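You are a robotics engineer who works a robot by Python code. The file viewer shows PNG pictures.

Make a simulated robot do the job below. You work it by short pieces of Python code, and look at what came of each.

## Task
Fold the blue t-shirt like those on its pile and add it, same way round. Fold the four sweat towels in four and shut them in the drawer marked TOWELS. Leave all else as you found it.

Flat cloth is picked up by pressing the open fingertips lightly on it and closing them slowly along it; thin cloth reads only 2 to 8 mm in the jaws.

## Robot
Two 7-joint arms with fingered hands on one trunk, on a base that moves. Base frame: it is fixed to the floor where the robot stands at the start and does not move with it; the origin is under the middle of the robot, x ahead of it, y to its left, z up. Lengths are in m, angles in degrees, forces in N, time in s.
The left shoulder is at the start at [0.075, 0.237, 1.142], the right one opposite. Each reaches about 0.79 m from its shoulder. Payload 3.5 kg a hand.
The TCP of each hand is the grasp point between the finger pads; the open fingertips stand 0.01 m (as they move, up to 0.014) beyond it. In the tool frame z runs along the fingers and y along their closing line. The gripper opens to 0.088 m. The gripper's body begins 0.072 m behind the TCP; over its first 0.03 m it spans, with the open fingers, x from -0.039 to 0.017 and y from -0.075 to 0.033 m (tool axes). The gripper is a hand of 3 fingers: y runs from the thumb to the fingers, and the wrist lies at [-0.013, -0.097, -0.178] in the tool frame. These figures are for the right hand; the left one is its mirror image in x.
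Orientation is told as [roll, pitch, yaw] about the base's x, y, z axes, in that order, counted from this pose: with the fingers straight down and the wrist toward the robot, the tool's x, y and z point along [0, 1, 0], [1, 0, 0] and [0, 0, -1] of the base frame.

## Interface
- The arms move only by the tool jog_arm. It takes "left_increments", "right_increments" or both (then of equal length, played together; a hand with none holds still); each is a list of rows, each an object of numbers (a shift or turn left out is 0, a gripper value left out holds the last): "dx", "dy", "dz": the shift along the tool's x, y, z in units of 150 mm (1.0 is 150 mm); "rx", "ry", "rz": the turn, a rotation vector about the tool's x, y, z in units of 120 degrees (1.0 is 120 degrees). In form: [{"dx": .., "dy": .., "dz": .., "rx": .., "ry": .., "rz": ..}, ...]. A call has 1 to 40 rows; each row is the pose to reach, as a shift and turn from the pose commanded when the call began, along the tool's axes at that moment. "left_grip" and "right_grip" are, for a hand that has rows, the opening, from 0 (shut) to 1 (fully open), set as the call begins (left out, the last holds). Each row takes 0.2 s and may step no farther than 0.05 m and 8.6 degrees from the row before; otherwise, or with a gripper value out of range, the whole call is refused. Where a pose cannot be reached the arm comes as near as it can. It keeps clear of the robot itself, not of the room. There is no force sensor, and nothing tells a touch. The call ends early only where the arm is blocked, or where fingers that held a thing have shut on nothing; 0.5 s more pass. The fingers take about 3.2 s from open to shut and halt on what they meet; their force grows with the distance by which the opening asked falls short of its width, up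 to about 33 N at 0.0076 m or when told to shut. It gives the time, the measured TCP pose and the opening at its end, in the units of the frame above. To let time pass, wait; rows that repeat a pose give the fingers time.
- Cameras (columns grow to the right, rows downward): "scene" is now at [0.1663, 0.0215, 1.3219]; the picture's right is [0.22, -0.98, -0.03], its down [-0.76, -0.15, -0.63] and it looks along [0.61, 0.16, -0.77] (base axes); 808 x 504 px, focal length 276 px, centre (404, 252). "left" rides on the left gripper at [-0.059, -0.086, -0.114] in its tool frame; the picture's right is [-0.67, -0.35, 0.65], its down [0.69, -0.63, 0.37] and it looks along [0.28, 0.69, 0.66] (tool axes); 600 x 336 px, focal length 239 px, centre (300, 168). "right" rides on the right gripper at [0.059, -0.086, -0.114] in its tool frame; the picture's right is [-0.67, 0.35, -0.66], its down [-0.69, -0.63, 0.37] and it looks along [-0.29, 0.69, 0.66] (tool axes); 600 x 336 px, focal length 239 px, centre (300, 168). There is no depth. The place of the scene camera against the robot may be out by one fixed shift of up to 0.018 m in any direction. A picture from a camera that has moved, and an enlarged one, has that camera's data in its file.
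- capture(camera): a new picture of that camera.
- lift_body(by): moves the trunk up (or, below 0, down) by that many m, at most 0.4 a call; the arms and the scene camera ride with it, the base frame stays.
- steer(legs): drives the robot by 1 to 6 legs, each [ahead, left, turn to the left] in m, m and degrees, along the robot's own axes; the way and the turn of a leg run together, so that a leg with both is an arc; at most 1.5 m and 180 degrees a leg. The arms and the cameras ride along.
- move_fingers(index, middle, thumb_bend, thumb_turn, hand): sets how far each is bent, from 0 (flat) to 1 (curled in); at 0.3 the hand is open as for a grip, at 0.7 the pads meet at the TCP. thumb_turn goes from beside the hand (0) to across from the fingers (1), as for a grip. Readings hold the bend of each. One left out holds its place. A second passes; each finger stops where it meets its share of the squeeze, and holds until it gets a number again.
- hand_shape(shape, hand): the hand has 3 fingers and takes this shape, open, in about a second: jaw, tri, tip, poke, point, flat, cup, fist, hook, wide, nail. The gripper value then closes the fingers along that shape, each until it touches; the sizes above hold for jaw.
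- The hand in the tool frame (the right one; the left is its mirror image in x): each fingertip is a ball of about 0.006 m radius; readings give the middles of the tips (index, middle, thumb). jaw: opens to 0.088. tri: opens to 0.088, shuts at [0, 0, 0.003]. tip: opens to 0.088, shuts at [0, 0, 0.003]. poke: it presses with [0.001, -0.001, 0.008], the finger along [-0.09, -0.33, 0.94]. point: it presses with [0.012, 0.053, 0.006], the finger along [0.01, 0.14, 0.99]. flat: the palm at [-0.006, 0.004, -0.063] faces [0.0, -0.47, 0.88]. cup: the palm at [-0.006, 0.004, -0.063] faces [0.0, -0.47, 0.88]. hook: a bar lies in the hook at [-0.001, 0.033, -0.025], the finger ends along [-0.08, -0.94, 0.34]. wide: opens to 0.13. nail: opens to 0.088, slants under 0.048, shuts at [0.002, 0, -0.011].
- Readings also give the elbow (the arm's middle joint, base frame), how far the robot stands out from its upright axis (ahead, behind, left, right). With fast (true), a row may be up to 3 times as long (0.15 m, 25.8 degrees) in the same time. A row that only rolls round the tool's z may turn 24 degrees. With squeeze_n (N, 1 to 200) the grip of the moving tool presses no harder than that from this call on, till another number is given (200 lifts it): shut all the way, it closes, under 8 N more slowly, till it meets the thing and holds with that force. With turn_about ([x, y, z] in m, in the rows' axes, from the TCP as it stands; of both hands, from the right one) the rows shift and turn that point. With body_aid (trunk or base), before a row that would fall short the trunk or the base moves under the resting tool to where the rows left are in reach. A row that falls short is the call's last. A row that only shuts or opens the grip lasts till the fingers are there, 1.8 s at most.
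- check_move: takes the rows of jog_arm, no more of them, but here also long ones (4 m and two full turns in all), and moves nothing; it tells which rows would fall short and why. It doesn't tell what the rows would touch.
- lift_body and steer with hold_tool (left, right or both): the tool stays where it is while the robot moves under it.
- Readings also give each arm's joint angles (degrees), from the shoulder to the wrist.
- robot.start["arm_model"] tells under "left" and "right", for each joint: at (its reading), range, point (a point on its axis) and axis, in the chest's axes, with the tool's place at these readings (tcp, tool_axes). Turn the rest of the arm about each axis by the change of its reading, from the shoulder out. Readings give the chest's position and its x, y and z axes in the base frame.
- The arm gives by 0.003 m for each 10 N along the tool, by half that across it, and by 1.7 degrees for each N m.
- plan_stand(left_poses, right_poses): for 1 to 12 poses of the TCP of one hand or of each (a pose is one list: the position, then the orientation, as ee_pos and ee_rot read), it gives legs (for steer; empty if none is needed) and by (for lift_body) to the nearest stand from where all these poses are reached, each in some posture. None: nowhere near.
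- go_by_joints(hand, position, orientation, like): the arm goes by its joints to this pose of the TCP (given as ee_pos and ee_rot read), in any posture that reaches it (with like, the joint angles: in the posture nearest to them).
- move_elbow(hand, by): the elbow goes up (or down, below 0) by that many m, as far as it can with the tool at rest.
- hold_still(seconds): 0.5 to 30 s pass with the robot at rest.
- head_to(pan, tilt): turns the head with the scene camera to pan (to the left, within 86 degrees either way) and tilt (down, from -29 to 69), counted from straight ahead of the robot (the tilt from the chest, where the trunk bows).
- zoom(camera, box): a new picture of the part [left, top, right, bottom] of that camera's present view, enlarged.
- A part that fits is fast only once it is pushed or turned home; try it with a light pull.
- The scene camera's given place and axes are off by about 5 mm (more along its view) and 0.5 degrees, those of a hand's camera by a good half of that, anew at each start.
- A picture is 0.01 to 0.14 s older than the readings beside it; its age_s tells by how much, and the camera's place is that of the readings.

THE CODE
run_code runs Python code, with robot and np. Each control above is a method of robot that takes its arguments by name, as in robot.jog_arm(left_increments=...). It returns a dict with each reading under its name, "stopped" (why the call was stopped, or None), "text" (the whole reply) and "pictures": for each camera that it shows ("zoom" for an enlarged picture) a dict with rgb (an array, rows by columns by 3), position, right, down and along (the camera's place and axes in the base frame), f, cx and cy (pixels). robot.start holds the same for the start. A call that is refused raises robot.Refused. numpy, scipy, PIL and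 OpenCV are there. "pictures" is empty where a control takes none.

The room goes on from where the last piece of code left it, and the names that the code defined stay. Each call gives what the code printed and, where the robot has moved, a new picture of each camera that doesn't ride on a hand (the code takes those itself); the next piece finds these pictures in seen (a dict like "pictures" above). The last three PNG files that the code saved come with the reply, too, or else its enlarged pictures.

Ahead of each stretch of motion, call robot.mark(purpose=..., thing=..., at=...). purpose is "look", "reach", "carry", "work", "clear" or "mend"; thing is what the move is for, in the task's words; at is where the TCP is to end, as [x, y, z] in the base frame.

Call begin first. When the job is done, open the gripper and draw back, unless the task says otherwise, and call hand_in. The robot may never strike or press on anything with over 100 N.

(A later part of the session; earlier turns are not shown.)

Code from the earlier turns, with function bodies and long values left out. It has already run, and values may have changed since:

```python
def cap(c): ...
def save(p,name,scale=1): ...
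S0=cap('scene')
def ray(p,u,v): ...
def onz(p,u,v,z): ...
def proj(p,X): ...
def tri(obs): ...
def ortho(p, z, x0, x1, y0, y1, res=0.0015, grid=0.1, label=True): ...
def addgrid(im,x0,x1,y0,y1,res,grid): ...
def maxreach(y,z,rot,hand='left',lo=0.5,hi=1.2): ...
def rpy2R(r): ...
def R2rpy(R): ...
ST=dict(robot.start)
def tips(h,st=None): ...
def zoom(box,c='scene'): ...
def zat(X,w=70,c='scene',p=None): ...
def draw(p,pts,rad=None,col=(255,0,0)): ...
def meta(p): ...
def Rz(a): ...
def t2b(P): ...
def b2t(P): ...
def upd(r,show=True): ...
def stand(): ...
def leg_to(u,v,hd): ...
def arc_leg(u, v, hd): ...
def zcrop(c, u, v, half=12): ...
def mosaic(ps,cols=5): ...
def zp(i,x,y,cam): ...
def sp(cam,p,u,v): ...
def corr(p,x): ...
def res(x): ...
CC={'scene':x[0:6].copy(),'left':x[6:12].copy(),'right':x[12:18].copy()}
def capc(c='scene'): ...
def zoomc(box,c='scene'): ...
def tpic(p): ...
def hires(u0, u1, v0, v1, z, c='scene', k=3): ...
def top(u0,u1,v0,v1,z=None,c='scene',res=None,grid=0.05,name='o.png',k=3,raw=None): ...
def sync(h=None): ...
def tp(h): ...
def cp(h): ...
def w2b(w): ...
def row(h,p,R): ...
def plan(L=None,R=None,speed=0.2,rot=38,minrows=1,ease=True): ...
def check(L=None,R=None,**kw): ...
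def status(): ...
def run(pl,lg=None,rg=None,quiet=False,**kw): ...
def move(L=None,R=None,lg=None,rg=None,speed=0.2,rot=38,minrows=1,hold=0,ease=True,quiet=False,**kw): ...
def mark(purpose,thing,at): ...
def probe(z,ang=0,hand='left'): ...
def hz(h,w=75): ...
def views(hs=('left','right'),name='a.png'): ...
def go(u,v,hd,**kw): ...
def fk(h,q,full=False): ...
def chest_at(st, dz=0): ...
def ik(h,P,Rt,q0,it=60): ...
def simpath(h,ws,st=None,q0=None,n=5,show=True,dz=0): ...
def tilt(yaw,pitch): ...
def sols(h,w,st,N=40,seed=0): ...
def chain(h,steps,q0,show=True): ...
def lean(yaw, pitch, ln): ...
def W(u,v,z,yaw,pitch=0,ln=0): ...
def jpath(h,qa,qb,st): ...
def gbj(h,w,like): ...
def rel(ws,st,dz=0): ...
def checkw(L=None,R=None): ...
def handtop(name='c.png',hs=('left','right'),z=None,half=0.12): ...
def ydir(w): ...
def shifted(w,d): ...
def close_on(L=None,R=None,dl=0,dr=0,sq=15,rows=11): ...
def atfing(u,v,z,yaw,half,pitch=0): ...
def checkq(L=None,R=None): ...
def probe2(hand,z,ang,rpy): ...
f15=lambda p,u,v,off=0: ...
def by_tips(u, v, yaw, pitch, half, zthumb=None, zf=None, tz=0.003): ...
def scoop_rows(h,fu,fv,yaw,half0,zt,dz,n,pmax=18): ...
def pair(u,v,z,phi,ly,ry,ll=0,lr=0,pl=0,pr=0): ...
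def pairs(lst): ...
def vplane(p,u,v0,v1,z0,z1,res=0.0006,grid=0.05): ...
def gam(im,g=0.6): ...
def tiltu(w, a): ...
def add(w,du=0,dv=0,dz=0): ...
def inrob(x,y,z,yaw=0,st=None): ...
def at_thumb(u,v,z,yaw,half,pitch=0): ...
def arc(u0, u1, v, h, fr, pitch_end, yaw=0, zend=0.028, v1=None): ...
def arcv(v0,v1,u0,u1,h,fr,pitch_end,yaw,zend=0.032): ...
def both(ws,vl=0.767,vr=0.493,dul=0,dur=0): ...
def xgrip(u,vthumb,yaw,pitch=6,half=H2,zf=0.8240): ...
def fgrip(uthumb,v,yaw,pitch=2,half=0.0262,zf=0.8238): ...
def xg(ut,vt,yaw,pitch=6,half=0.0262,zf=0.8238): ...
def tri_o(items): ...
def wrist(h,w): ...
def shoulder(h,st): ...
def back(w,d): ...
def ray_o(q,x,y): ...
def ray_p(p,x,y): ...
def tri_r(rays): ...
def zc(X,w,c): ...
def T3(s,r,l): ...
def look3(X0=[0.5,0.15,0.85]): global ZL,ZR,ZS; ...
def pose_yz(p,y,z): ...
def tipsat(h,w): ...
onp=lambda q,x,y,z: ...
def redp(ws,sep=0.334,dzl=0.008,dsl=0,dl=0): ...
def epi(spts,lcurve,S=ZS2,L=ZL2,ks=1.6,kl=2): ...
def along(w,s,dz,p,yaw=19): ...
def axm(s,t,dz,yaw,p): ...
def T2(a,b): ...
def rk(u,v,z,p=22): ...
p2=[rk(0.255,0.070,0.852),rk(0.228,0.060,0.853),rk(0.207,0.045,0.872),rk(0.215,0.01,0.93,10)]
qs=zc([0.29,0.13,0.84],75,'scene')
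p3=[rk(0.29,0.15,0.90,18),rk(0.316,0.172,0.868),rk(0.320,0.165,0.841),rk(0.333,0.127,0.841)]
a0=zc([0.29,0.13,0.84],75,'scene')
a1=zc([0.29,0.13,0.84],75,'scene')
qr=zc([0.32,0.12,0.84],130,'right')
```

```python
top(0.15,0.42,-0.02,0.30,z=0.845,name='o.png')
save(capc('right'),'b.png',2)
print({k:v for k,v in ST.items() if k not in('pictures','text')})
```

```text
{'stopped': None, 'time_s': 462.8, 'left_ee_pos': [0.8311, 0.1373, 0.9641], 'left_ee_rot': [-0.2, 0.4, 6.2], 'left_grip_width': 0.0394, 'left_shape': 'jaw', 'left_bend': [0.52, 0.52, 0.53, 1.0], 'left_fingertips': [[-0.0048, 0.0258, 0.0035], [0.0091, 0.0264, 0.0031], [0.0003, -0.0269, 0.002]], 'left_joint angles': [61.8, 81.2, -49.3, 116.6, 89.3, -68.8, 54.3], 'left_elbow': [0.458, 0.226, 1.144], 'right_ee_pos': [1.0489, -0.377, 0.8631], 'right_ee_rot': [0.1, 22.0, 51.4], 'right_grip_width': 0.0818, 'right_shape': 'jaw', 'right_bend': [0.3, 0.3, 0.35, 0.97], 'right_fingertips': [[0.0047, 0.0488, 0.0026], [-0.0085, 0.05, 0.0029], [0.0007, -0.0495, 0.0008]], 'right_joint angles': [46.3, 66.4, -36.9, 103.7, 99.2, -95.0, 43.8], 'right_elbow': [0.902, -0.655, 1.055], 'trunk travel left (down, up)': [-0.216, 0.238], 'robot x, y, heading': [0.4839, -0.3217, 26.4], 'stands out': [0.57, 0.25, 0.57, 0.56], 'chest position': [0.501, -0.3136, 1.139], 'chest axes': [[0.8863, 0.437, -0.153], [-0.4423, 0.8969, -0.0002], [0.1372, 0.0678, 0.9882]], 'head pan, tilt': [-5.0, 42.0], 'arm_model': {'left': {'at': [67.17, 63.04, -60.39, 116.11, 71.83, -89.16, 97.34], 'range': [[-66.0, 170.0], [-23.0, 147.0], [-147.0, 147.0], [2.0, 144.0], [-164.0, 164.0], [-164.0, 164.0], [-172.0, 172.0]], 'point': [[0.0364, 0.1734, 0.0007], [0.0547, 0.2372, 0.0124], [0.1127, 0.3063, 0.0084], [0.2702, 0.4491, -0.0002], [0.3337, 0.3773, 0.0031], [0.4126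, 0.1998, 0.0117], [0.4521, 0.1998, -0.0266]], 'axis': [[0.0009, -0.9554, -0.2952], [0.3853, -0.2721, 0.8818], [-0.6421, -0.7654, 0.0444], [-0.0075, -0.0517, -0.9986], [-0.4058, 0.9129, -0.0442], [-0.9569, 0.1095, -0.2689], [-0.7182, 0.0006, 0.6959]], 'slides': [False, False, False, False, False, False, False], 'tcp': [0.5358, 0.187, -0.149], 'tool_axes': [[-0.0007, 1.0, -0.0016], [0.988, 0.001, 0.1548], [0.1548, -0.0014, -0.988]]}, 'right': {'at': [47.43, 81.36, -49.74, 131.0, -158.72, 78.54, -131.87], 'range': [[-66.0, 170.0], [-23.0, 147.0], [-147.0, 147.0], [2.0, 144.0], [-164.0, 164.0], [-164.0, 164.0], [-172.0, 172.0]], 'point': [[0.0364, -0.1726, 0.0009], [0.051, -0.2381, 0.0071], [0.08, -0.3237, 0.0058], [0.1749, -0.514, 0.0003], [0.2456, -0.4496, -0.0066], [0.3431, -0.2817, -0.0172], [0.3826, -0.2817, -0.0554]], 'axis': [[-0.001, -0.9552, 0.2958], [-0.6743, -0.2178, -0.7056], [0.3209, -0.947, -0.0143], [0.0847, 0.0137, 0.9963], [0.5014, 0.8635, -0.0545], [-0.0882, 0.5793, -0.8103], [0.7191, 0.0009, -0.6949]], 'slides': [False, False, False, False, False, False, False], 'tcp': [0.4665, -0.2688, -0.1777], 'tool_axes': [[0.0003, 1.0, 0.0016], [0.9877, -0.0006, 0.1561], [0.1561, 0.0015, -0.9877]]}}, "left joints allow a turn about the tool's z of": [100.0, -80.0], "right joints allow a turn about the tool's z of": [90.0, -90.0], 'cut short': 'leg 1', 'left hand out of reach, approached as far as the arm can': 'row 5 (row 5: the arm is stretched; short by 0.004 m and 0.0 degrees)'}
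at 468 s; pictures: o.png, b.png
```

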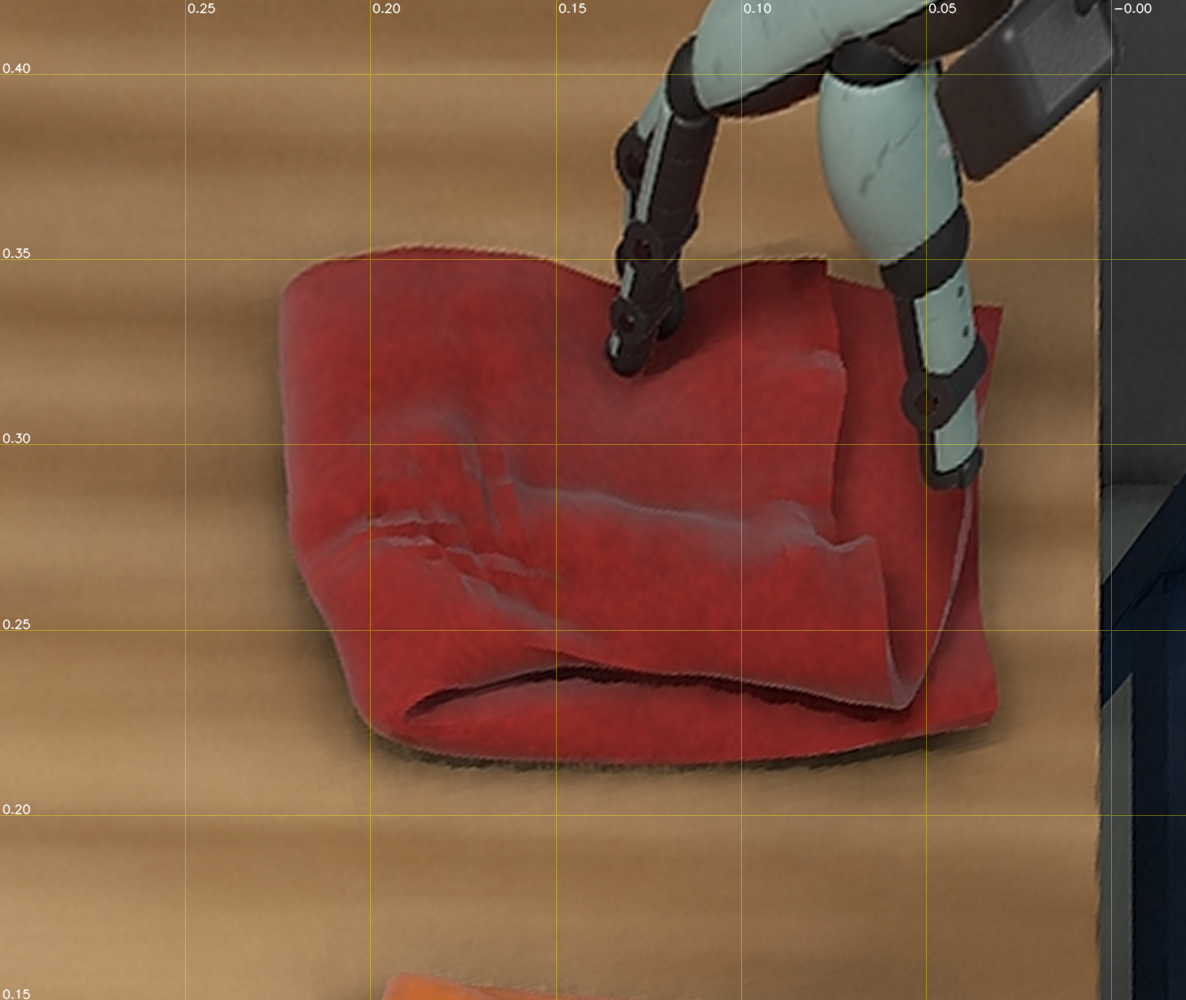

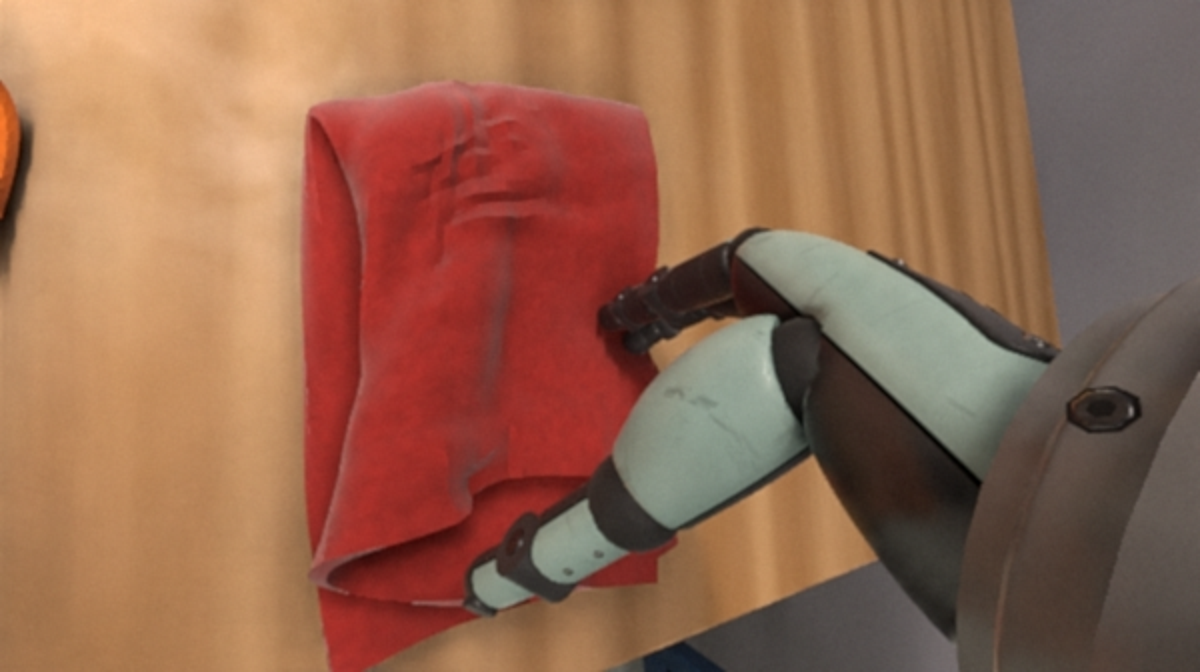

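```python
for k in ['S0','S1','ZP','Q1','Q','ZP2','Sn','Sc','Zc','QT1','QT2','QT3','QT4','QT5','ZS','ZS2']:
    p=globals()[k]; print(k,p['rgb'].shape,np.round(p['position'],3),np.round(p['along'],2),round(p['f']))
H1=zc([-0.02,0.40,0.73],90,'scene'); save(H1,'a.png',2)
save(S0,'b.png',2)
```

```text
S0 (504, 808, 3) [0.166 0.022 1.322] [ 0.61  0.16 -0.77] 276
S1 (504, 808, 3) [0.244 0.694 1.325] [ 0.61  0.26 -0.75] 276
ZP (504, 808, 3) [0.244 0.694 1.325] [ 0.61  0.26 -0.75] 1652
Q1 (1512, 2424, 3) [-0.372  1.248  1.33 ] [ 0.63  0.2  -0.75] 828
Q (2016, 3232, 3) [-0.224  0.621  1.327] [ 0.63 -0.06 -0.78] 1104
ZP2 (504, 808, 3) [0.452 0.861 1.33 ] [ 0.6   0.27 -0.75] 1434
Sn (504, 808, 3) [-0.158  1.389  1.33 ] [ 0.63  0.2  -0.75] 276
Sc (504, 808, 3) [-0.016  1.792  1.329] [ 0.5   0.43 -0.75] 276
Zc (504, 808, 3) [-0.223  0.621  1.327] [ 0.63 -0.06 -0.78] 818
QT1 (1512, 2424, 3) [-0.224  0.621  1.327] [ 0.63 -0.06 -0.78] 828
QT2 (1512, 2424, 3) [-0.144  0.544  1.328] [ 0.57 -0.27 -0.78] 828
QT3 (1512, 2424, 3) [-0.225  0.211  1.328] [ 0.63 -0.06 -0.78] 828
QT4 (1512, 2424, 3) [-0.225  0.208  1.328] [ 0.63 -0.06 -0.78] 828
QT5 (1512, 2424, 3) [-0.108  0.215  1.328] [ 0.62  0.14 -0.78] 828
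ZS (504, 808, 3) [-0.087  0.263  1.327] [ 0.61  0.16 -0.78] 1798
ZS2 (504, 808, 3) [-0.087  0.263  1.328] [ 0.61  0.16 -0.78] 4415
at 468 s; pictures: a.png, b.png
```

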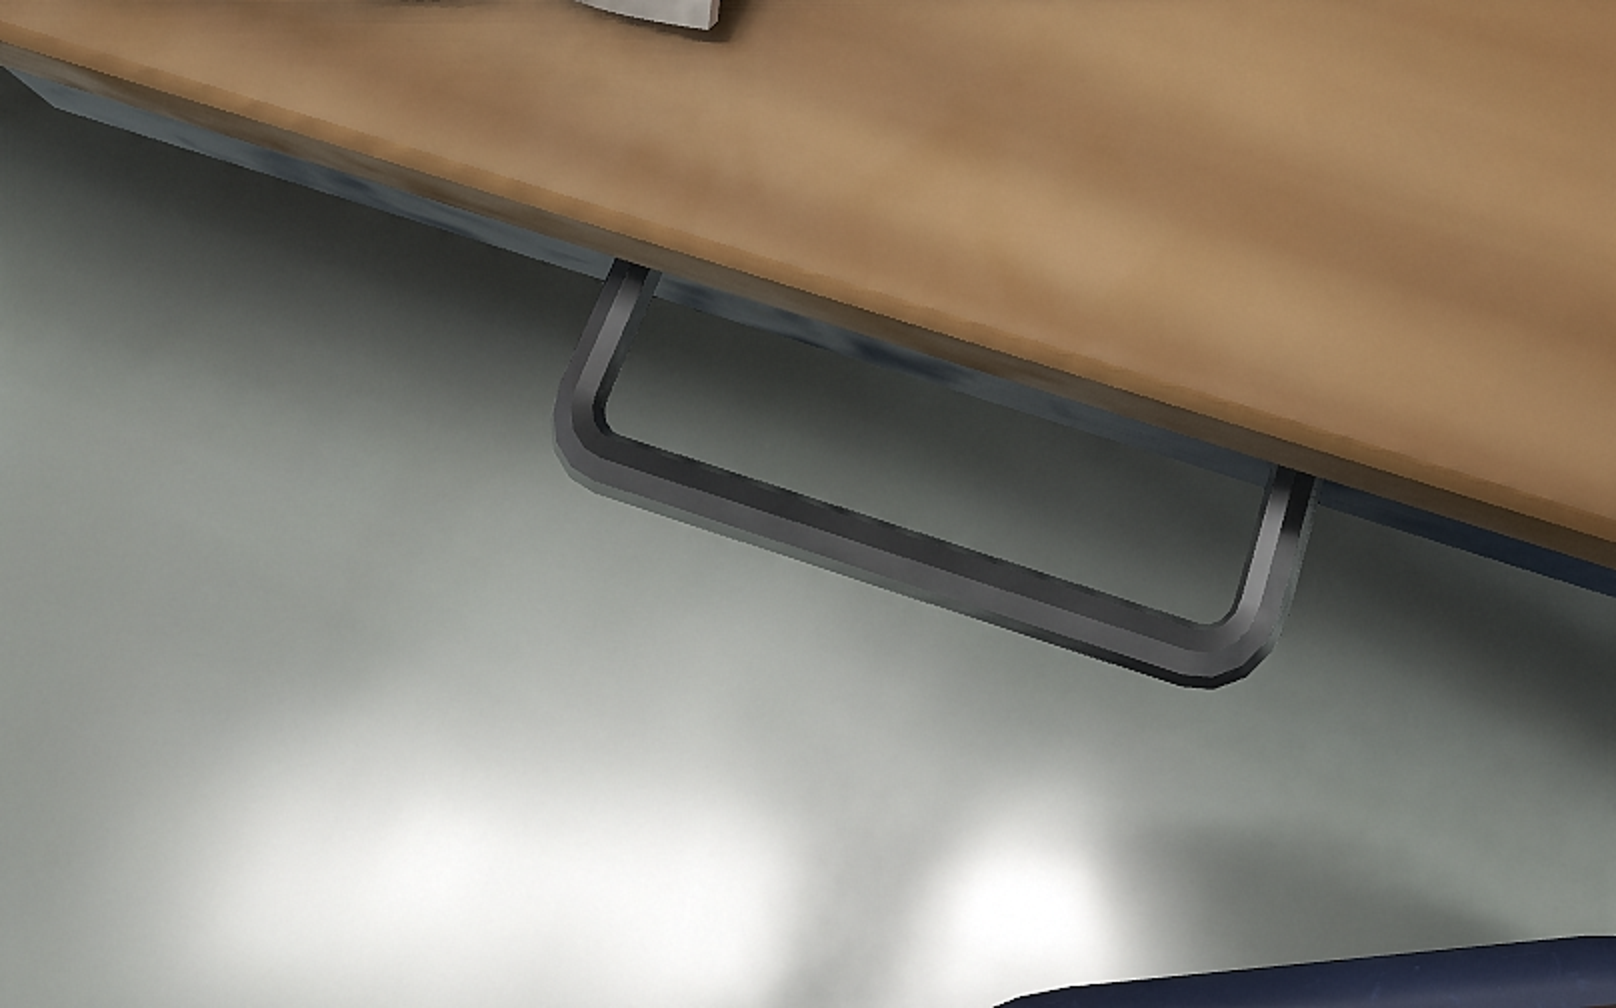

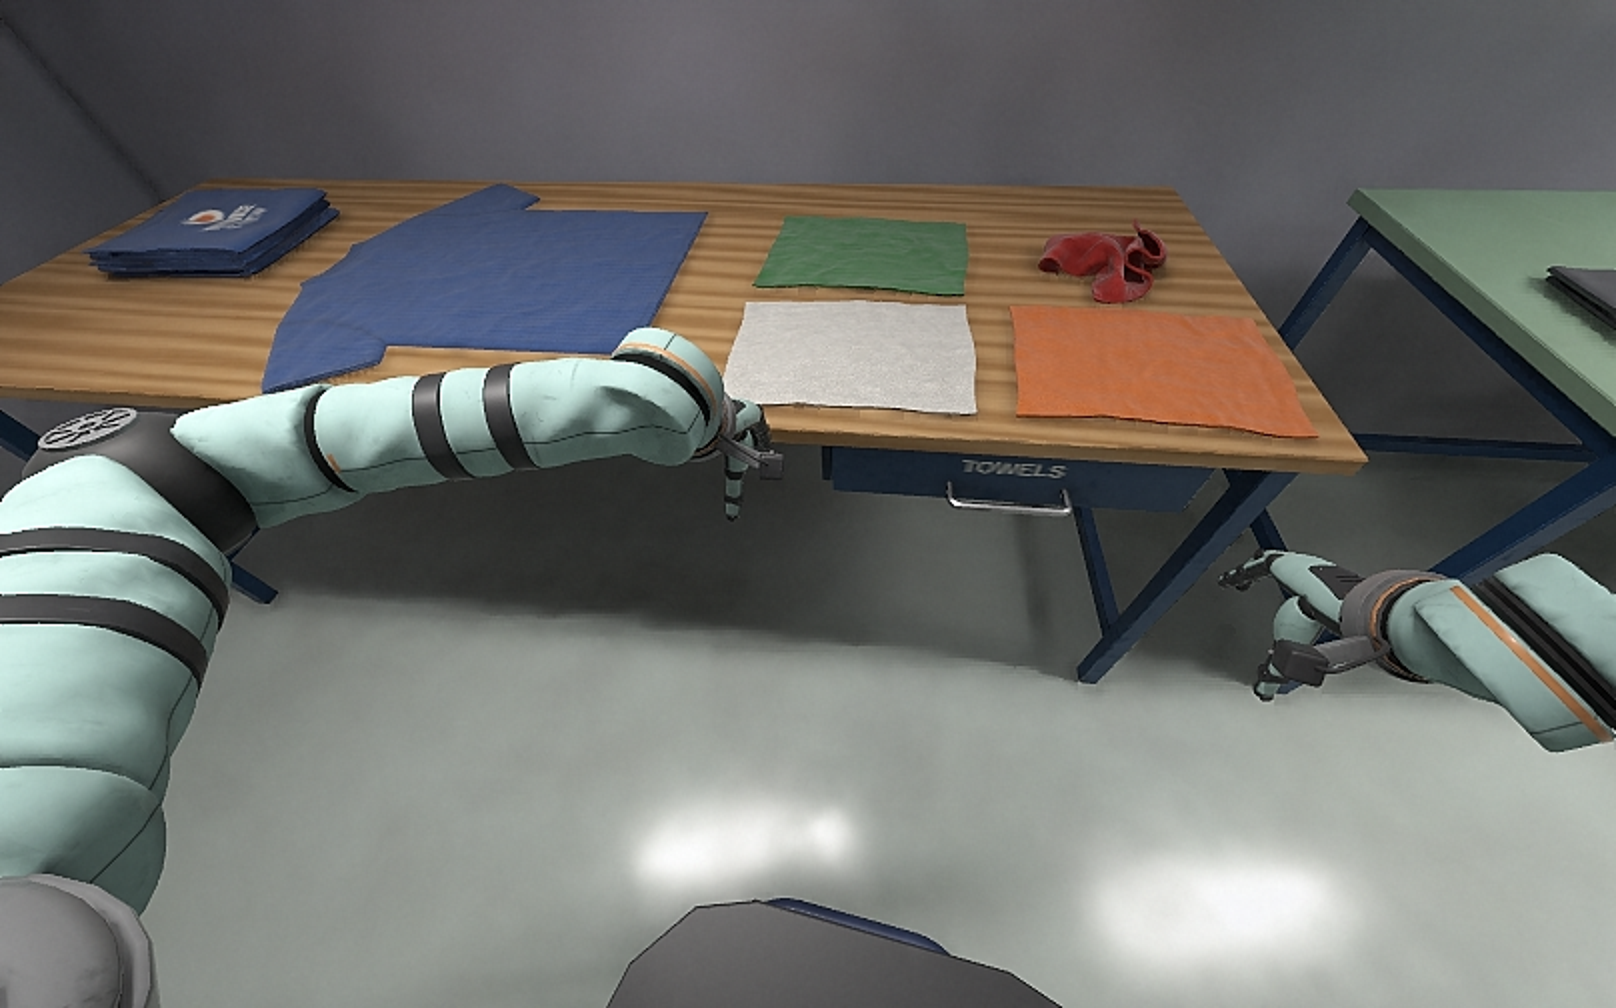

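```python
S0t=tpic(corr(S0,CC['scene']))
print(S0t['position'])
crop=S0['rgb'][205:275,395:635]; save(crop,'b.png',6)
def TT(a,b): return tri_r([ray_p(H1,a[0]/2,a[1]/2),ray_p(S0t,395+b[0]/6,205+b[1]/6)])
```

```text
[-0.5262  0.5891  1.3265]
at 468 s; pictures: b.png
```

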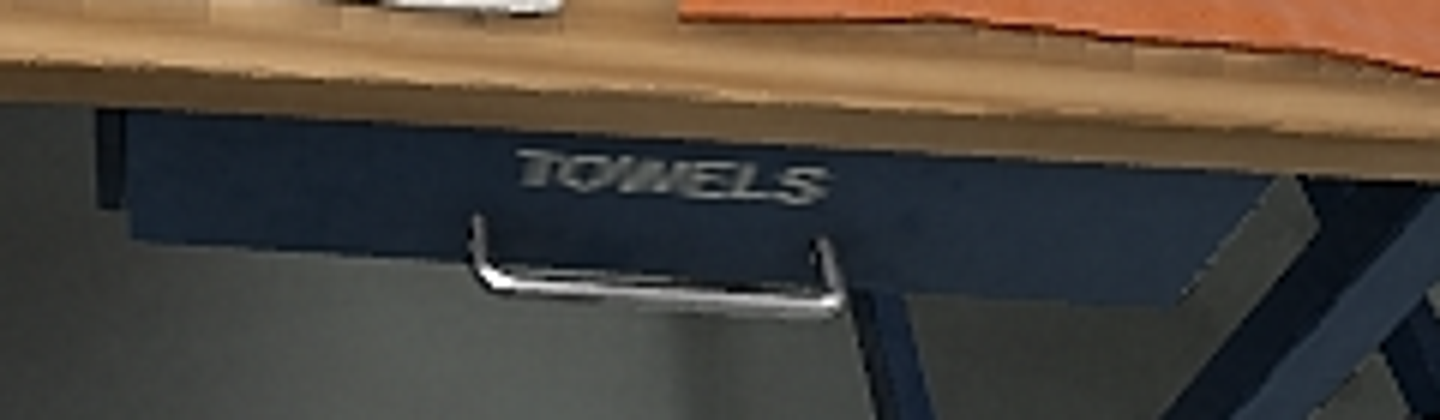

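```python
print('bar left',TT((585,450),(490,277)),'bar right',TT((1235,650),(835,303)),'front BL',TT((55,106),(131,240)))
def onu(p,x,y,u):
    o,d=ray_p(p,x,y); return (o+d*(u-o[0])/d[0]).round(4)
for u in (0.02,0.03):
    print(u,[onu(S0t,395+x/6,205+y/6,u) for x,y in [(131,240),(1175,310),(477,220),(822,243),(1275,178)]])
```

```text
bar left (array([-0.0169,  0.4639,  0.7192]), [0.0025, 0.0025]) bar right (array([-0.0164,  0.311 ,  0.7197]), [0.0005, 0.0005]) front BL (array([0.0205, 0.6376, 0.6869]), [0.0003, 0.0003])
0.02 [array([0.02  , 0.6377, 0.6877]), array([0.02  , 0.1386, 0.688 ]), array([0.02  , 0.4704, 0.7198]), array([0.02  , 0.3102, 0.7193]), array([0.02  , 0.1402, 0.7803])]
0.03 [array([0.03  , 0.6386, 0.6761]), array([0.03  , 0.1303, 0.6763]), array([0.03  , 0.4682, 0.7087]), array([0.03  , 0.3051, 0.7082]), array([0.03  , 0.132 , 0.7703])]
at 468 s; pictures: none, as the robot has not moved
```

```python
BAR=np.array([-0.021,0.40,0.7195])
def hg(D,p=-50,bite=0.005,v=0.41):
    w=[BAR[0]-D,v,BAR[2],0,p,0]; return back(w,-bite)
for st in [(-0.41,0.13,15),(-0.42,0.13,0),(-0.43,0.10,25)]:
    for p in (-50,-38):
        ws=[[-0.12,0.44,0.88,0,-20,0],back(hg(0,p),0.07),hg(0,p),hg(0.08,p),hg(0.16,p),hg(0.23,p)]
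        print(st,p,checkq(L=rel(ws,st)))
        q,e=simpath('left',ws,st,show=False); print(q.round(),round(e,4))
```

```text
(-0.41, 0.13, 15) -50 left hand would fall short: row 1, 2 (row 1: joint 4 at its end (1 is at the shoulder); short by 0.055 m and 6.0 degrees; ano
[-39.  33. -25. 109.  16.  42. -25.] 0.0411
(-0.41, 0.13, 15) -38 left hand would fall short: row 1, 2 (row 1: joint 4 at its end (1 is at the shoulder); short by 0.055 m and 6.0 degrees; ano
[-43.  29. -19. 119.  20.  18. -18.] 0.0411
(-0.42, 0.13, 0) -50 left hand would fall short: row 1, 2 (row 1: joint 4 at its end (1 is at the shoulder); short by 0.114 m and 13.0 degrees; an
[-35.  49. -47. 108. -96. -78. 163.] 0.1891
(-0.42, 0.13, 0) -38 left hand would fall short: row 1, 2 (row 1: joint 4 at its end (1 is at the shoulder); short by 0.114 m and 13.0 degrees; an
[-37.  54. -46. 118. -86. -66. 148.] 0.1622
(-0.43, 0.1, 25) -50 every row is in reach
[-33.   5.   0. 107. -68.  44.  45.] 0.0001
(-0.43, 0.1, 25) -38 every row is in reach
[-33.  19. -10. 117. -77.  19.  75.] 0.0001
at 468 s; pictures: scene
```

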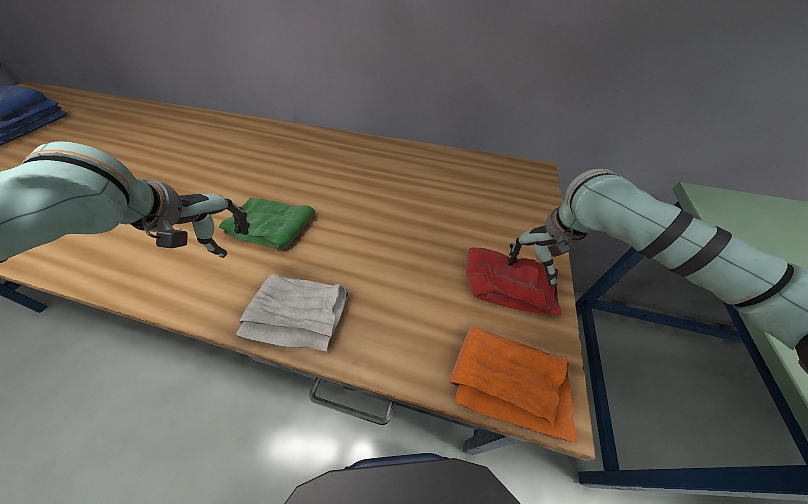

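```python
for st in [(-0.43,0.12,25),(-0.43,0.14,15)]:
    p=-45
    ws=[[-0.07,0.46,0.86,0,-20,0],back(hg(0,p),0.07),hg(0,p),hg(0.08,p),hg(0.16,p),hg(0.23,p)]
    print(st,p,checkq(L=rel(ws,st)))
    q,e=simpath('left',ws,st,show=True)
    print('hands after the drive:',[np.round(np.r_[st[:2],0]+Rz(st[2]-stand()[2])@(tp(h)[:3]-np.r_[stand()[:2],0]),3) for h in('left','right')])
    gr=xg(0.285,0.185,90,14)
    ws=[add(gr,0,0,0.08),gr,shifted(gr,-0.018),add(gr,0,-0.04,0.22),W(-0.10,0.20,0.98,90),W(-0.10,0.22,0.88,90),W(-0.10,0.36,0.73,90,15)]
    print(checkq(R=rel(ws,st))); q,e=simpath('right',ws,st,show=True)
```

```text
(-0.43, 0.12, 25) -45 every row is in reach
l [ -0.07   0.46   0.86   0.   -20.     0.  ] [ 37.  64. -49. 129.  30. -58.  75.] err 0.000 elbow [-0.45  0.64  1.01]
l [ -0.067   0.41    0.765   0.    -45.      0.   ] [  6.  34. -38. 110. -50. -23.  88.] err 0.000 elbow [-0.53  0.51  0.87]
l [ -0.017   0.41    0.716   0.    -45.      0.   ] [  8.  18. -29.  91. -76.  -7.  96.] err 0.000 elbow [-0.49  0.44  0.84]
l [ -0.097   0.41    0.716   0.    -45.      0.   ] [-10.  11. -17. 102. -84.  10.  83.] err 0.000 elbow [-0.57  0.38  0.84]
l [ -0.177   0.41    0.716   0.    -45.      0.   ] [-24.   8. -10. 109. -77.  23.  66.] err 0.000 elbow [-0.63  0.33  0.87]
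l [ -0.247   0.41    0.716   0.    -45.      0.   ] [-35.   7.  -5. 112. -71.  34.  53.] err 0.000 elbow [-0.67  0.3   0.9 ]
hands after the drive: [array([-0.072,  0.57 ,  0.964]), array([0.133, 0.051, 0.863])]
right hand would fall short: row 1, 2, 3, 4 (row 1: the arm is stretched; short by 0.013 m and 2.0 degrees; another posture o
r [ 0.285  0.213  0.914  0.    14.    90.   ] [ 87.  26. -35.  15. 101. -95. -35.] err 0.011 elbow [0.02 0.04 1.12]
r [ 0.285  0.213  0.834  0.    14.    90.   ] [ 81.  24. -40.  15. 102. -84. -42.] err 0.020 elbow [0.02 0.04 1.08]
r [ 0.285  0.195  0.834  0.    14.    90.   ] [ 81.  26. -48.  15. 111. -84. -43.] err 0.015 elbow [0.02 0.03 1.08]
r [ 0.285  0.173  1.054  0.    14.    90.   ] [ 101.   35.  -50.   15.  125. -112.  -26.] err 0.005 elbow [0.03 0.03 1.2 ]
r [-0.1   0.2   0.98  0.    0.   90.  ] [  42.   17.  -15.  141.  128. -161.   80.] err 0.001 elbow [-0.07 -0.04  0.91]
r [-0.1   0.22  0.88  0.    0.   90.  ] [  16.  -12.  -12.  134.   90. -160.   35.] err 0.000 elbow [-0.25  0.02  0.85]
r [-0.1   0.36  0.73  0.   15.   90.  ] [  29.  -13.  -28.   85.   42. -106.    8.] err 0.000 elbow [-0.21  0.06  0.87]
(-0.43, 0.14, 15) -45 every row is in reach
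l [ -0.07   0.46   0.86   0.   -20.     0.  ] [ 27.  74. -46. 138.  21. -63.  91.] err 0.000 elbow [-0.42  0.68  1.05]
l [ -0.067   0.41    0.765   0.    -45.      0.   ] [  6.  47. -49. 116. -54. -47. 113.] err 0.000 elbow [-0.48  0.59  0.91]
l [ -0.017   0.41    0.716   0.    -45.      0.   ] [ 13.  39. -50.  99. -63. -42. 122.] err 0.000 elbow [-0.43  0.56  0.89]
l [ -0.097   0.41    0.716   0.    -45.      0.   ] [  2.  45. -51. 108. -70. -47. 127.] err 0.000 elbow [-0.5   0.58  0.91]
l [ -0.177   0.41    0.716   0.    -45.      0.   ] [ -9.  51. -53. 114. -80. -53. 136.] err 0.000 elbow [-0.55  0.58  0.93]
l [ -0.247   0.41    0.716   0.    -45.      0.   ] [-17.  55. -56. 115. -88. -61. 145.] err 0.000 elbow [-0.59  0.59  0.96]
hands after the drive: [array([0.001, 0.521, 0.964]), array([ 0.113, -0.026,  0.863])]
right hand would fall short: row 1, 2, 3, 4 (row 1: the arm is stretched; short by 0.052 m and 8.0 degrees; another posture o
r [ 0.285  0.213  0.914  0.    14.    90.   ] [ 91.  16. -39.  13. 101. -90. -39.] err 0.038 elbow [-0.01  0.04  1.13]
r [ 0.285  0.213  0.834  0.    14.    90.   ] [ 85.  15. -53.  13. 110. -79. -45.] err 0.047 elbow [-0.02  0.04  1.09]
r [ 0.285  0.195  0.834  0.    14.    90.   ] [ 86.  18. -67.  13. 126. -78. -48.] err 0.042 elbow [-0.01  0.03  1.09]
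r [ 0.285  0.173  1.054  0.    14.    90.   ] [ 106.   26.  -78.   13.  148. -103.  -33.] err 0.032 elbow [-0.01  0.02  1.2 ]
r [-0.1   0.2   0.98  0.    0.   90.  ] [102.  62. -85. 137.  91. -49.  42.] err 0.000 elbow [-0.02 -0.17  1.22]
r [-0.1   0.22  0.88  0.    0.   90.  ] [ 87.  52. -90. 131.  68. -49.  49.] err 0.000 elbow [-0.   -0.14  1.14]
r [-0.1   0.36  0.73  0.   15.   90.  ] [ 85.   9. -98.  80.  81. -51.  36.] err 0.000 elbow [-0.04  0.06  1.05]
at 468 s; pictures: scene
```

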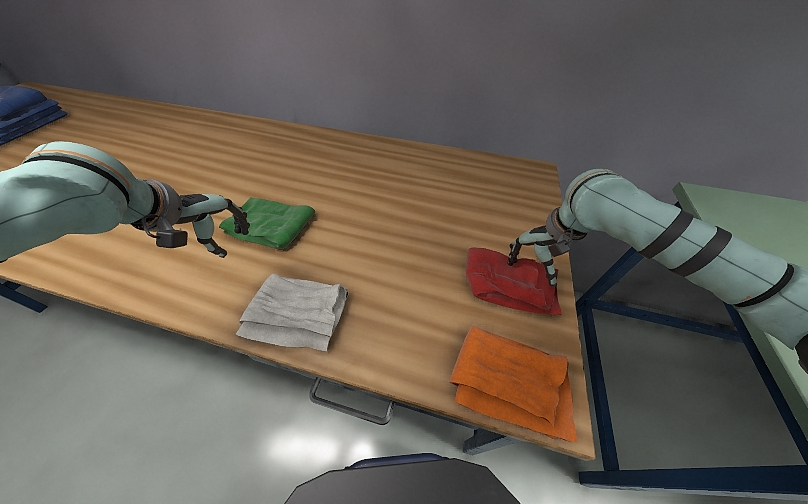

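```python
save(ortho(S0t,0.0,-0.9,0.5,-0.9,1.5,0.002,0.1),'o.png')
for st in [(-0.34,-0.09,50),(-0.36,-0.08,42)]:
    p=-45; v=0.36
    ws=[[-0.14,0.37,0.87,0,-20,10],back(hg(0,p,v=v),0.07),hg(0,p,v=v),hg(0.12,p,v=v),hg(0.24,p,v=v),hg(0.36,p,v=v)]
    print(st,p,checkq(L=rel(ws,st)))
    q,e=simpath('left',ws,st,show=True)
    print('hands after the drive:',[np.round(np.r_[st[:2],0]+Rz(st[2]-stand()[2])@(tp(h)[:3]-np.r_[stand()[:2],0]),3) for h in('left','right')])
    gr=xg(0.285,0.185,90,14)
    ws=[add(gr,0,0,0.08),gr,shifted(gr,-0.018),add(gr,0,-0.04,0.22),W(-0.10,0.20,0.98,90),W(-0.10,0.22,0.88,90),W(-0.10,0.36,0.73,90,15)]
    print(checkq(R=rel(ws,st))); q,e=simpath('right',ws,st,show=True)
```

```text
(-0.34, -0.09, 50) -45 every row is in reach
l [ -0.14   0.37   0.87   0.   -20.    10.  ] [ 40.  66. -48. 123.  45. -41.  48.] err 0.000 elbow [-0.58  0.38  1.03]
l [ -0.067   0.36    0.765   0.    -45.      0.   ] [ 32.  43. -52.  89.  16.  12.  24.] err 0.000 elbow [-0.53  0.33  0.93]
l [ -0.017   0.36    0.716   0.    -45.      0.   ] [ 38.  31. -56.  68.  12.  21.  21.] err 0.000 elbow [-0.46  0.31  0.91]
l [ -0.137   0.36    0.716   0.    -45.      0.   ] [ 24.  47. -52.  86.  12.  25.  18.] err 0.000 elbow [-0.57  0.31  0.92]
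l [ -0.257   0.36    0.716   0.    -45.      0.   ] [ 10.  60. -48.  93.   9.  38.  13.] err 0.000 elbow [-0.65  0.3   0.96]
l [ -0.377   0.36    0.716   0.    -45.      0.   ] [ -3.  70. -45.  90.   5.  58.   6.] err 0.000 elbow [-0.7   0.28  1.01]
hands after the drive: [array([-0.206,  0.47 ,  0.964]), array([0.2  , 0.086, 0.863])]
every row is in reach
r [ 0.285  0.213  0.914  0.    14.    90.   ] [ 68.  46. -34.  60. 100. -96.   7.] err 0.000 elbow [ 0.17 -0.09  1.07]
r [ 0.285  0.213  0.834  0.    14.    90.   ] [ 62.  42. -35.  54.  93. -85.  -2.] err 0.000 elbow [ 0.15 -0.09  1.03]
r [ 0.285  0.195  0.834  0.    14.    90.   ] [ 59.  45. -34.  60.  94. -86.  -0.] err 0.000 elbow [ 0.16 -0.11  1.03]
r [ 0.285  0.173  1.054  0.    14.    90.   ] [  78.   57.  -34.   67.  118. -114.   20.] err 0.000 elbow [ 0.18 -0.12  1.14]
r [-0.1   0.2   0.98  0.    0.   90.  ] [  76.   40.  -55.  133.   88. -107.   94.] err 0.000 elbow [ 0.15 -0.04  1.08]
r [-0.1   0.22  0.88  0.    0.   90.  ] [ 62.  34. -61. 125.  66. -98.  83.] err 0.000 elbow [ 0.13 -0.06  1.  ]
r [-0.1   0.36  0.73  0.   15.   90.  ] [ 68.   4. -66.  57.  67. -72.  47.] err 0.000 elbow [0.   0.05 0.99]
(-0.36, -0.08, 42) -45 every row is in reach
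l [ -0.14   0.37   0.87   0.   -20.    10.  ] [ 33.  72. -44. 128.  37. -43.  60.] err 0.000 elbow [-0.57  0.41  1.05]
l [ -0.067   0.36    0.765   0.    -45.      0.   ] [ 20.  42. -39.  94.  -3.   8.  39.] err 0.000 elbow [-0.53  0.33  0.91]
l [ -0.017   0.36    0.716   0.    -45.      0.   ] [ 27.  31. -41.  75.  -7.  16.  34.] err 0.000 elbow [-0.47  0.31  0.89]
l [ -0.137   0.36    0.716   0.    -45.      0.   ] [  9.  43. -35.  91.  -8.  21.  32.] err 0.000 elbow [-0.58  0.3   0.9 ]
l [ -0.257   0.36    0.716   0.    -45.      0.   ] [ -8.  52. -27.  97.  -9.  34.  25.] err 0.000 elbow [-0.66  0.28  0.94]
l [ -0.377   0.36    0.716   0.    -45.      0.   ] [-24.  58. -20.  93. -11.  54.  16.] err 0.000 elbow [-0.72  0.25  0.99]
hands after the drive: [array([-0.149,  0.455,  0.964]), array([0.199, 0.019, 0.863])]
every row is in reach
r [ 0.285  0.213  0.914  0.    14.    90.   ] [ 80.  32. -36.  36.  97. -93.  -8.] err 0.000 elbow [ 0.11 -0.06  1.09]
r [ 0.285  0.213  0.834  0.    14.    90.   ] [ 78.  25. -37.  23.  93. -81. -21.] err 0.000 elbow [ 0.09 -0.04  1.07]
r [ 0.285  0.195  0.834  0.    14.    90.   ] [ 72.  31. -37.  36.  94. -84. -15.] err 0.000 elbow [ 0.11 -0.07  1.05]
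r [ 0.285  0.173  1.054  0.    14.    90.   ] [  87.   43.  -35.   49.  112. -114.    9.] err 0.000 elbow [ 0.14 -0.09  1.15]
r [-0.1   0.2   0.98  0.    0.   90.  ] [  75.   34.  -53.  127.   87. -105.   83.] err 0.000 elbow [ 0.12 -0.08  1.06]
r [-0.1   0.22  0.88  0.    0.   90.  ] [ 61.  28. -59. 119.  67. -95.  71.] err 0.000 elbow [ 0.09 -0.09  0.99]
r [-0.1   0.36  0.73  0.   15.   90.  ] [ 71.  -6. -64.  45.  67. -69.  35.] err 0.000 elbow [-0.04  0.04  0.99]
at 468 s; pictures: scene, o.png
```

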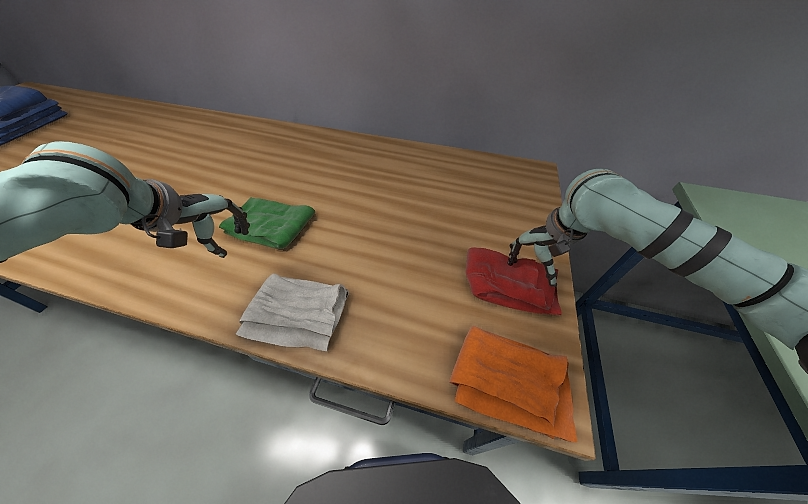

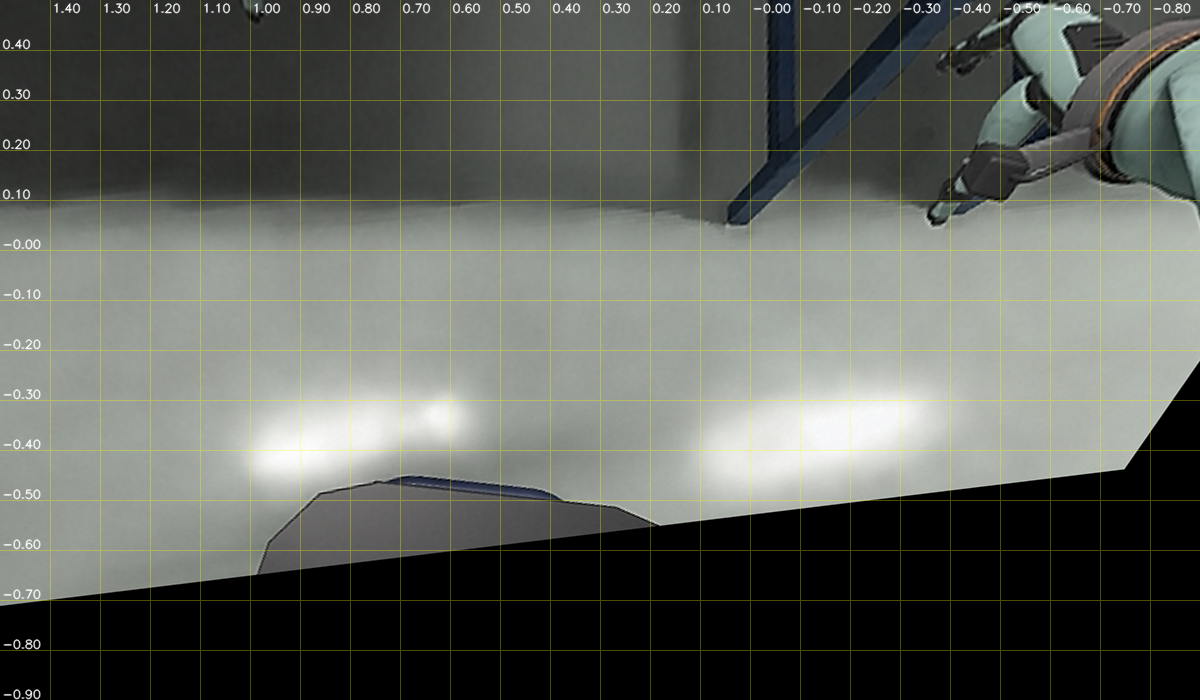

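```python
c=list(cp('right'))
up=[add(c,0,0,0.03),W(0.30,0.07,0.96,60,10)]
mark('clear','red sweat towel',up[-1])
move(R=up,speed=0.2,quiet=True)
mark('reach','drawer marked TOWELS',[-0.206,0.47,0.964])
go(-0.34,-0.09,50)
H2=zc([-0.02,0.39,0.73],70,'scene'); save(H2,'a.png',2)
top(-0.02,0.42,-0.02,0.70,z=0.835,name='o.png')
```

```text
left at [-0.2063  0.4689  0.9651 -0.1     0.3    29.8   ] err mm [0. 0. 0.] w 0.0394 elbow [-0.584  0.402  1.144] [61.9, 81.3, -49.2, 116.7, 89.5, -68.9, 54.4]
right at [ 0.2107  0.0628  0.9605  0.     10.2    89.8   ] err mm [0. 0. 0.] w 0.0822 elbow [ 0.173 -0.28   1.098] [40.5, 78.0, -20.5, 109.9, 113.5, -89.5, 22.6]
t 471.8 stand [-0.3406 -0.0889 49.7   ] chest [-0.3283 -0.0764  1.1382] [-0.216, 0.239]
at 472 s; pictures: scene, a.png, o.png
```

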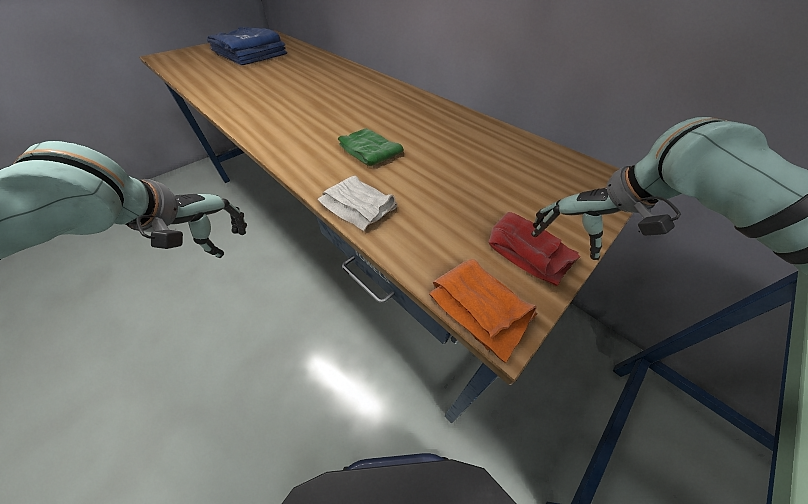

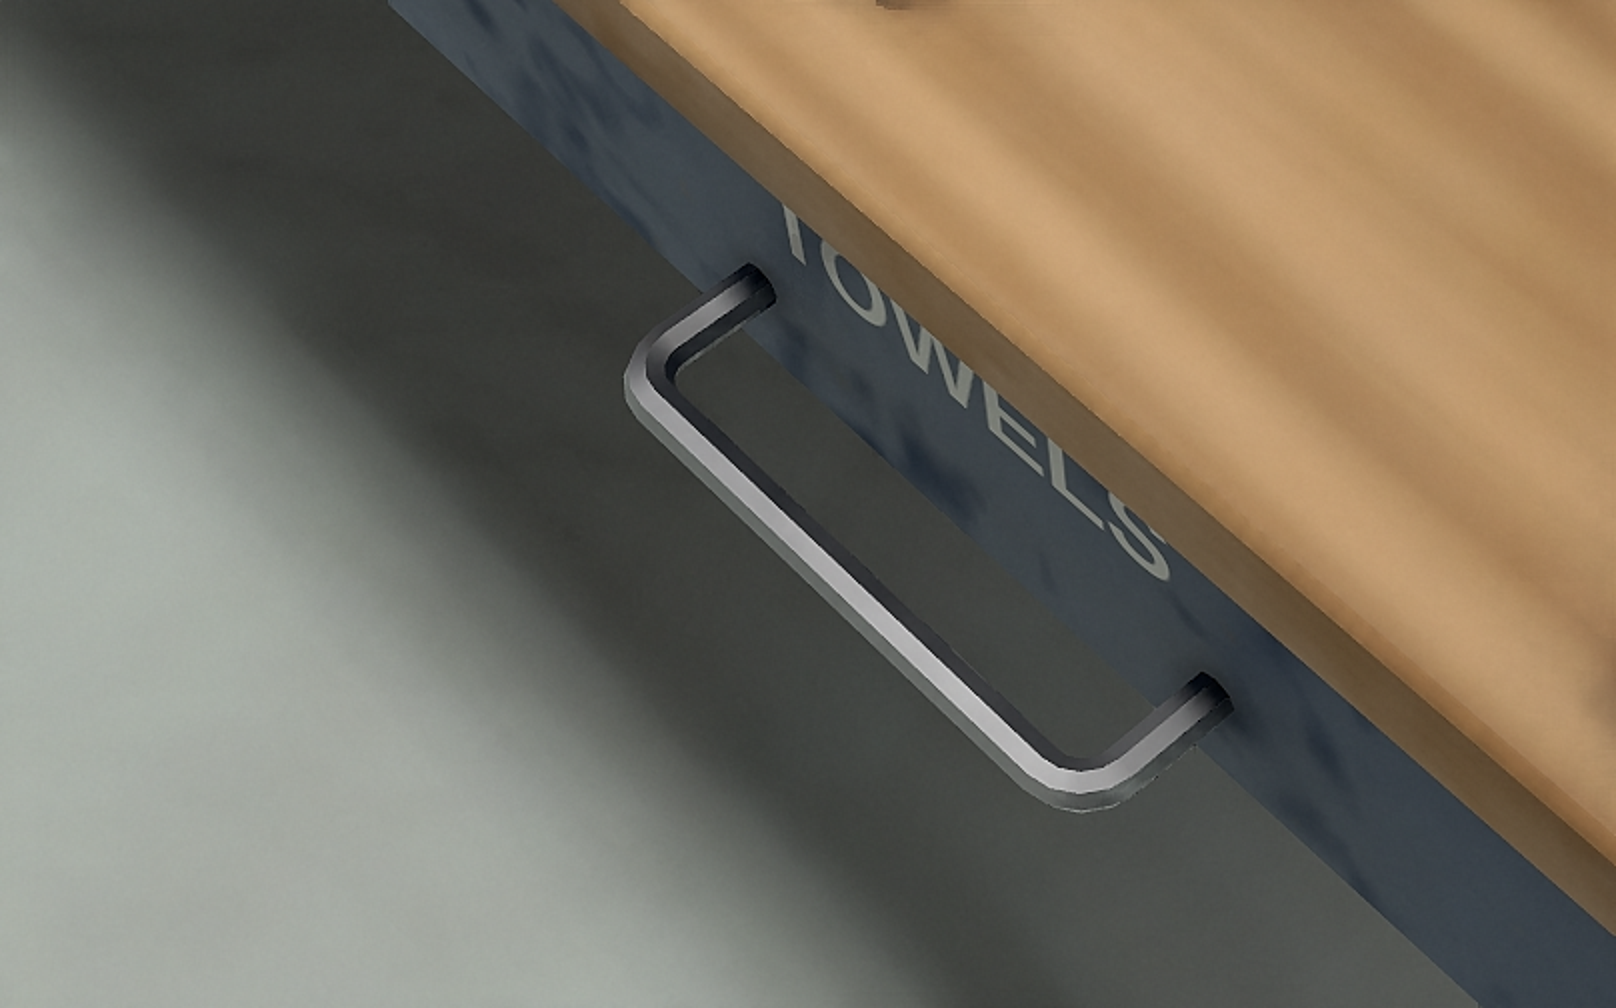

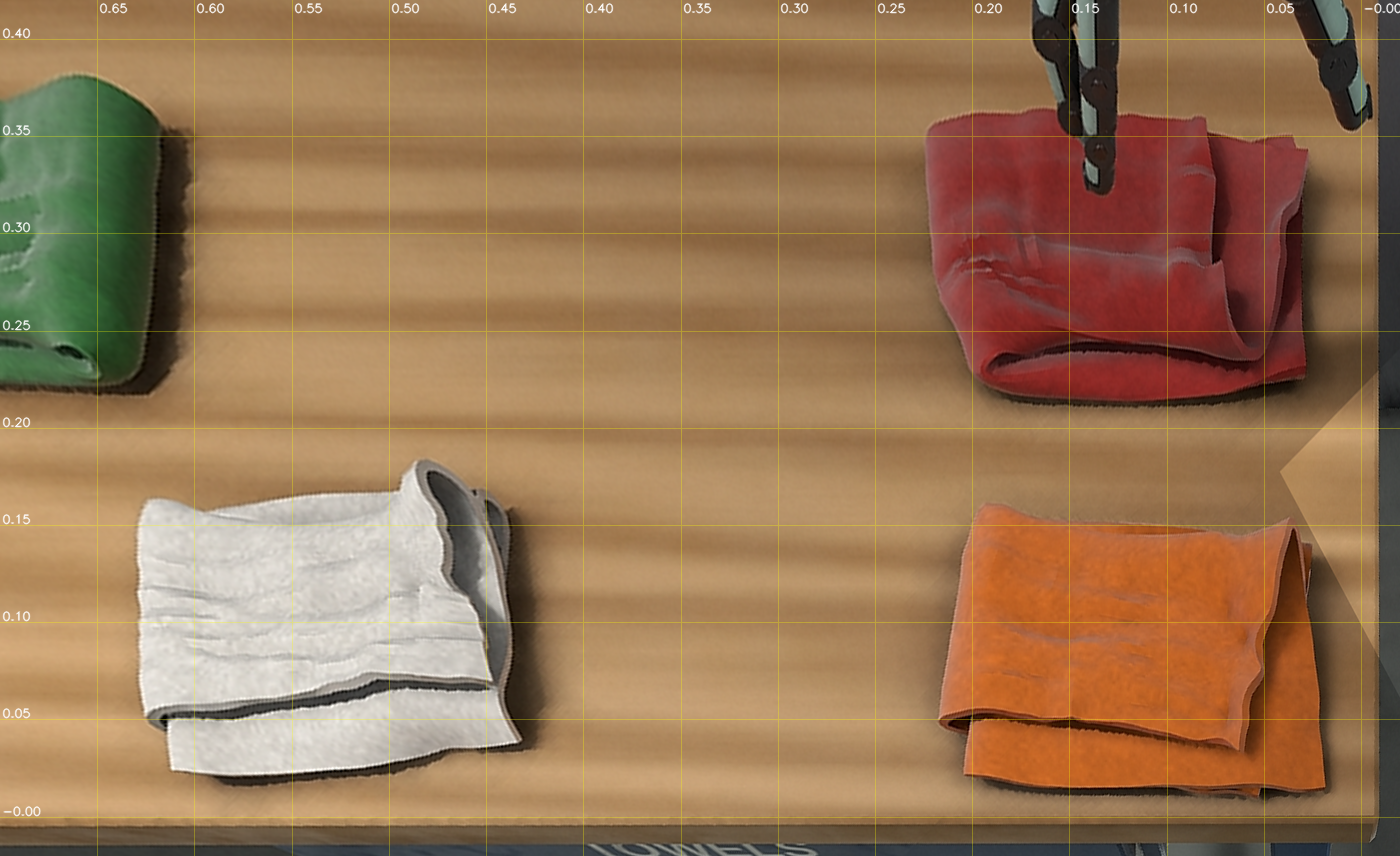

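```python
HL=zc([-0.02,0.39,0.72],90,'left'); save(HL,'a.png',2)
def planeuz(p,x,y):
    o,d=ray_p(p,x/2,y/2); return o[[0,2]],d[[0,2]]
def isect(rs):
    A=np.zeros((2,2)); b=np.zeros(2)
    for o,d in rs:
        d=d/np.linalg.norm(d); M=np.eye(2)-np.outer(d,d); A+=M; b+=M@o
    return np.linalg.solve(A,b).round(4)
print(isect([planeuz(H1,900,558),planeuz(H2,850,597)]))
print([onp(H2,x,y,0.7195) for x,y in [(700,455),(850,597),(1000,741),(760,283),(1212,692)]])
print(proj(HL,np.array([[-0.021,0.35,0.7195],[-0.021,0.43,0.7195]]))*2, HL['position'])
```

```text
[-0.016  0.691]
[array([-0.0255,  0.4372,  0.7195]), array([-0.0253,  0.383 ,  0.7195]), array([-0.0253,  0.3319,  0.7195]), array([0.0157, 0.4674, 0.7195]), array([0.0158, 0.3087, 0.7195])]
[[820.6017 283.0554]
 [409.9221 424.4078]] [-0.2501  0.3751  1.0816]
at 472 s; pictures: a.png
```

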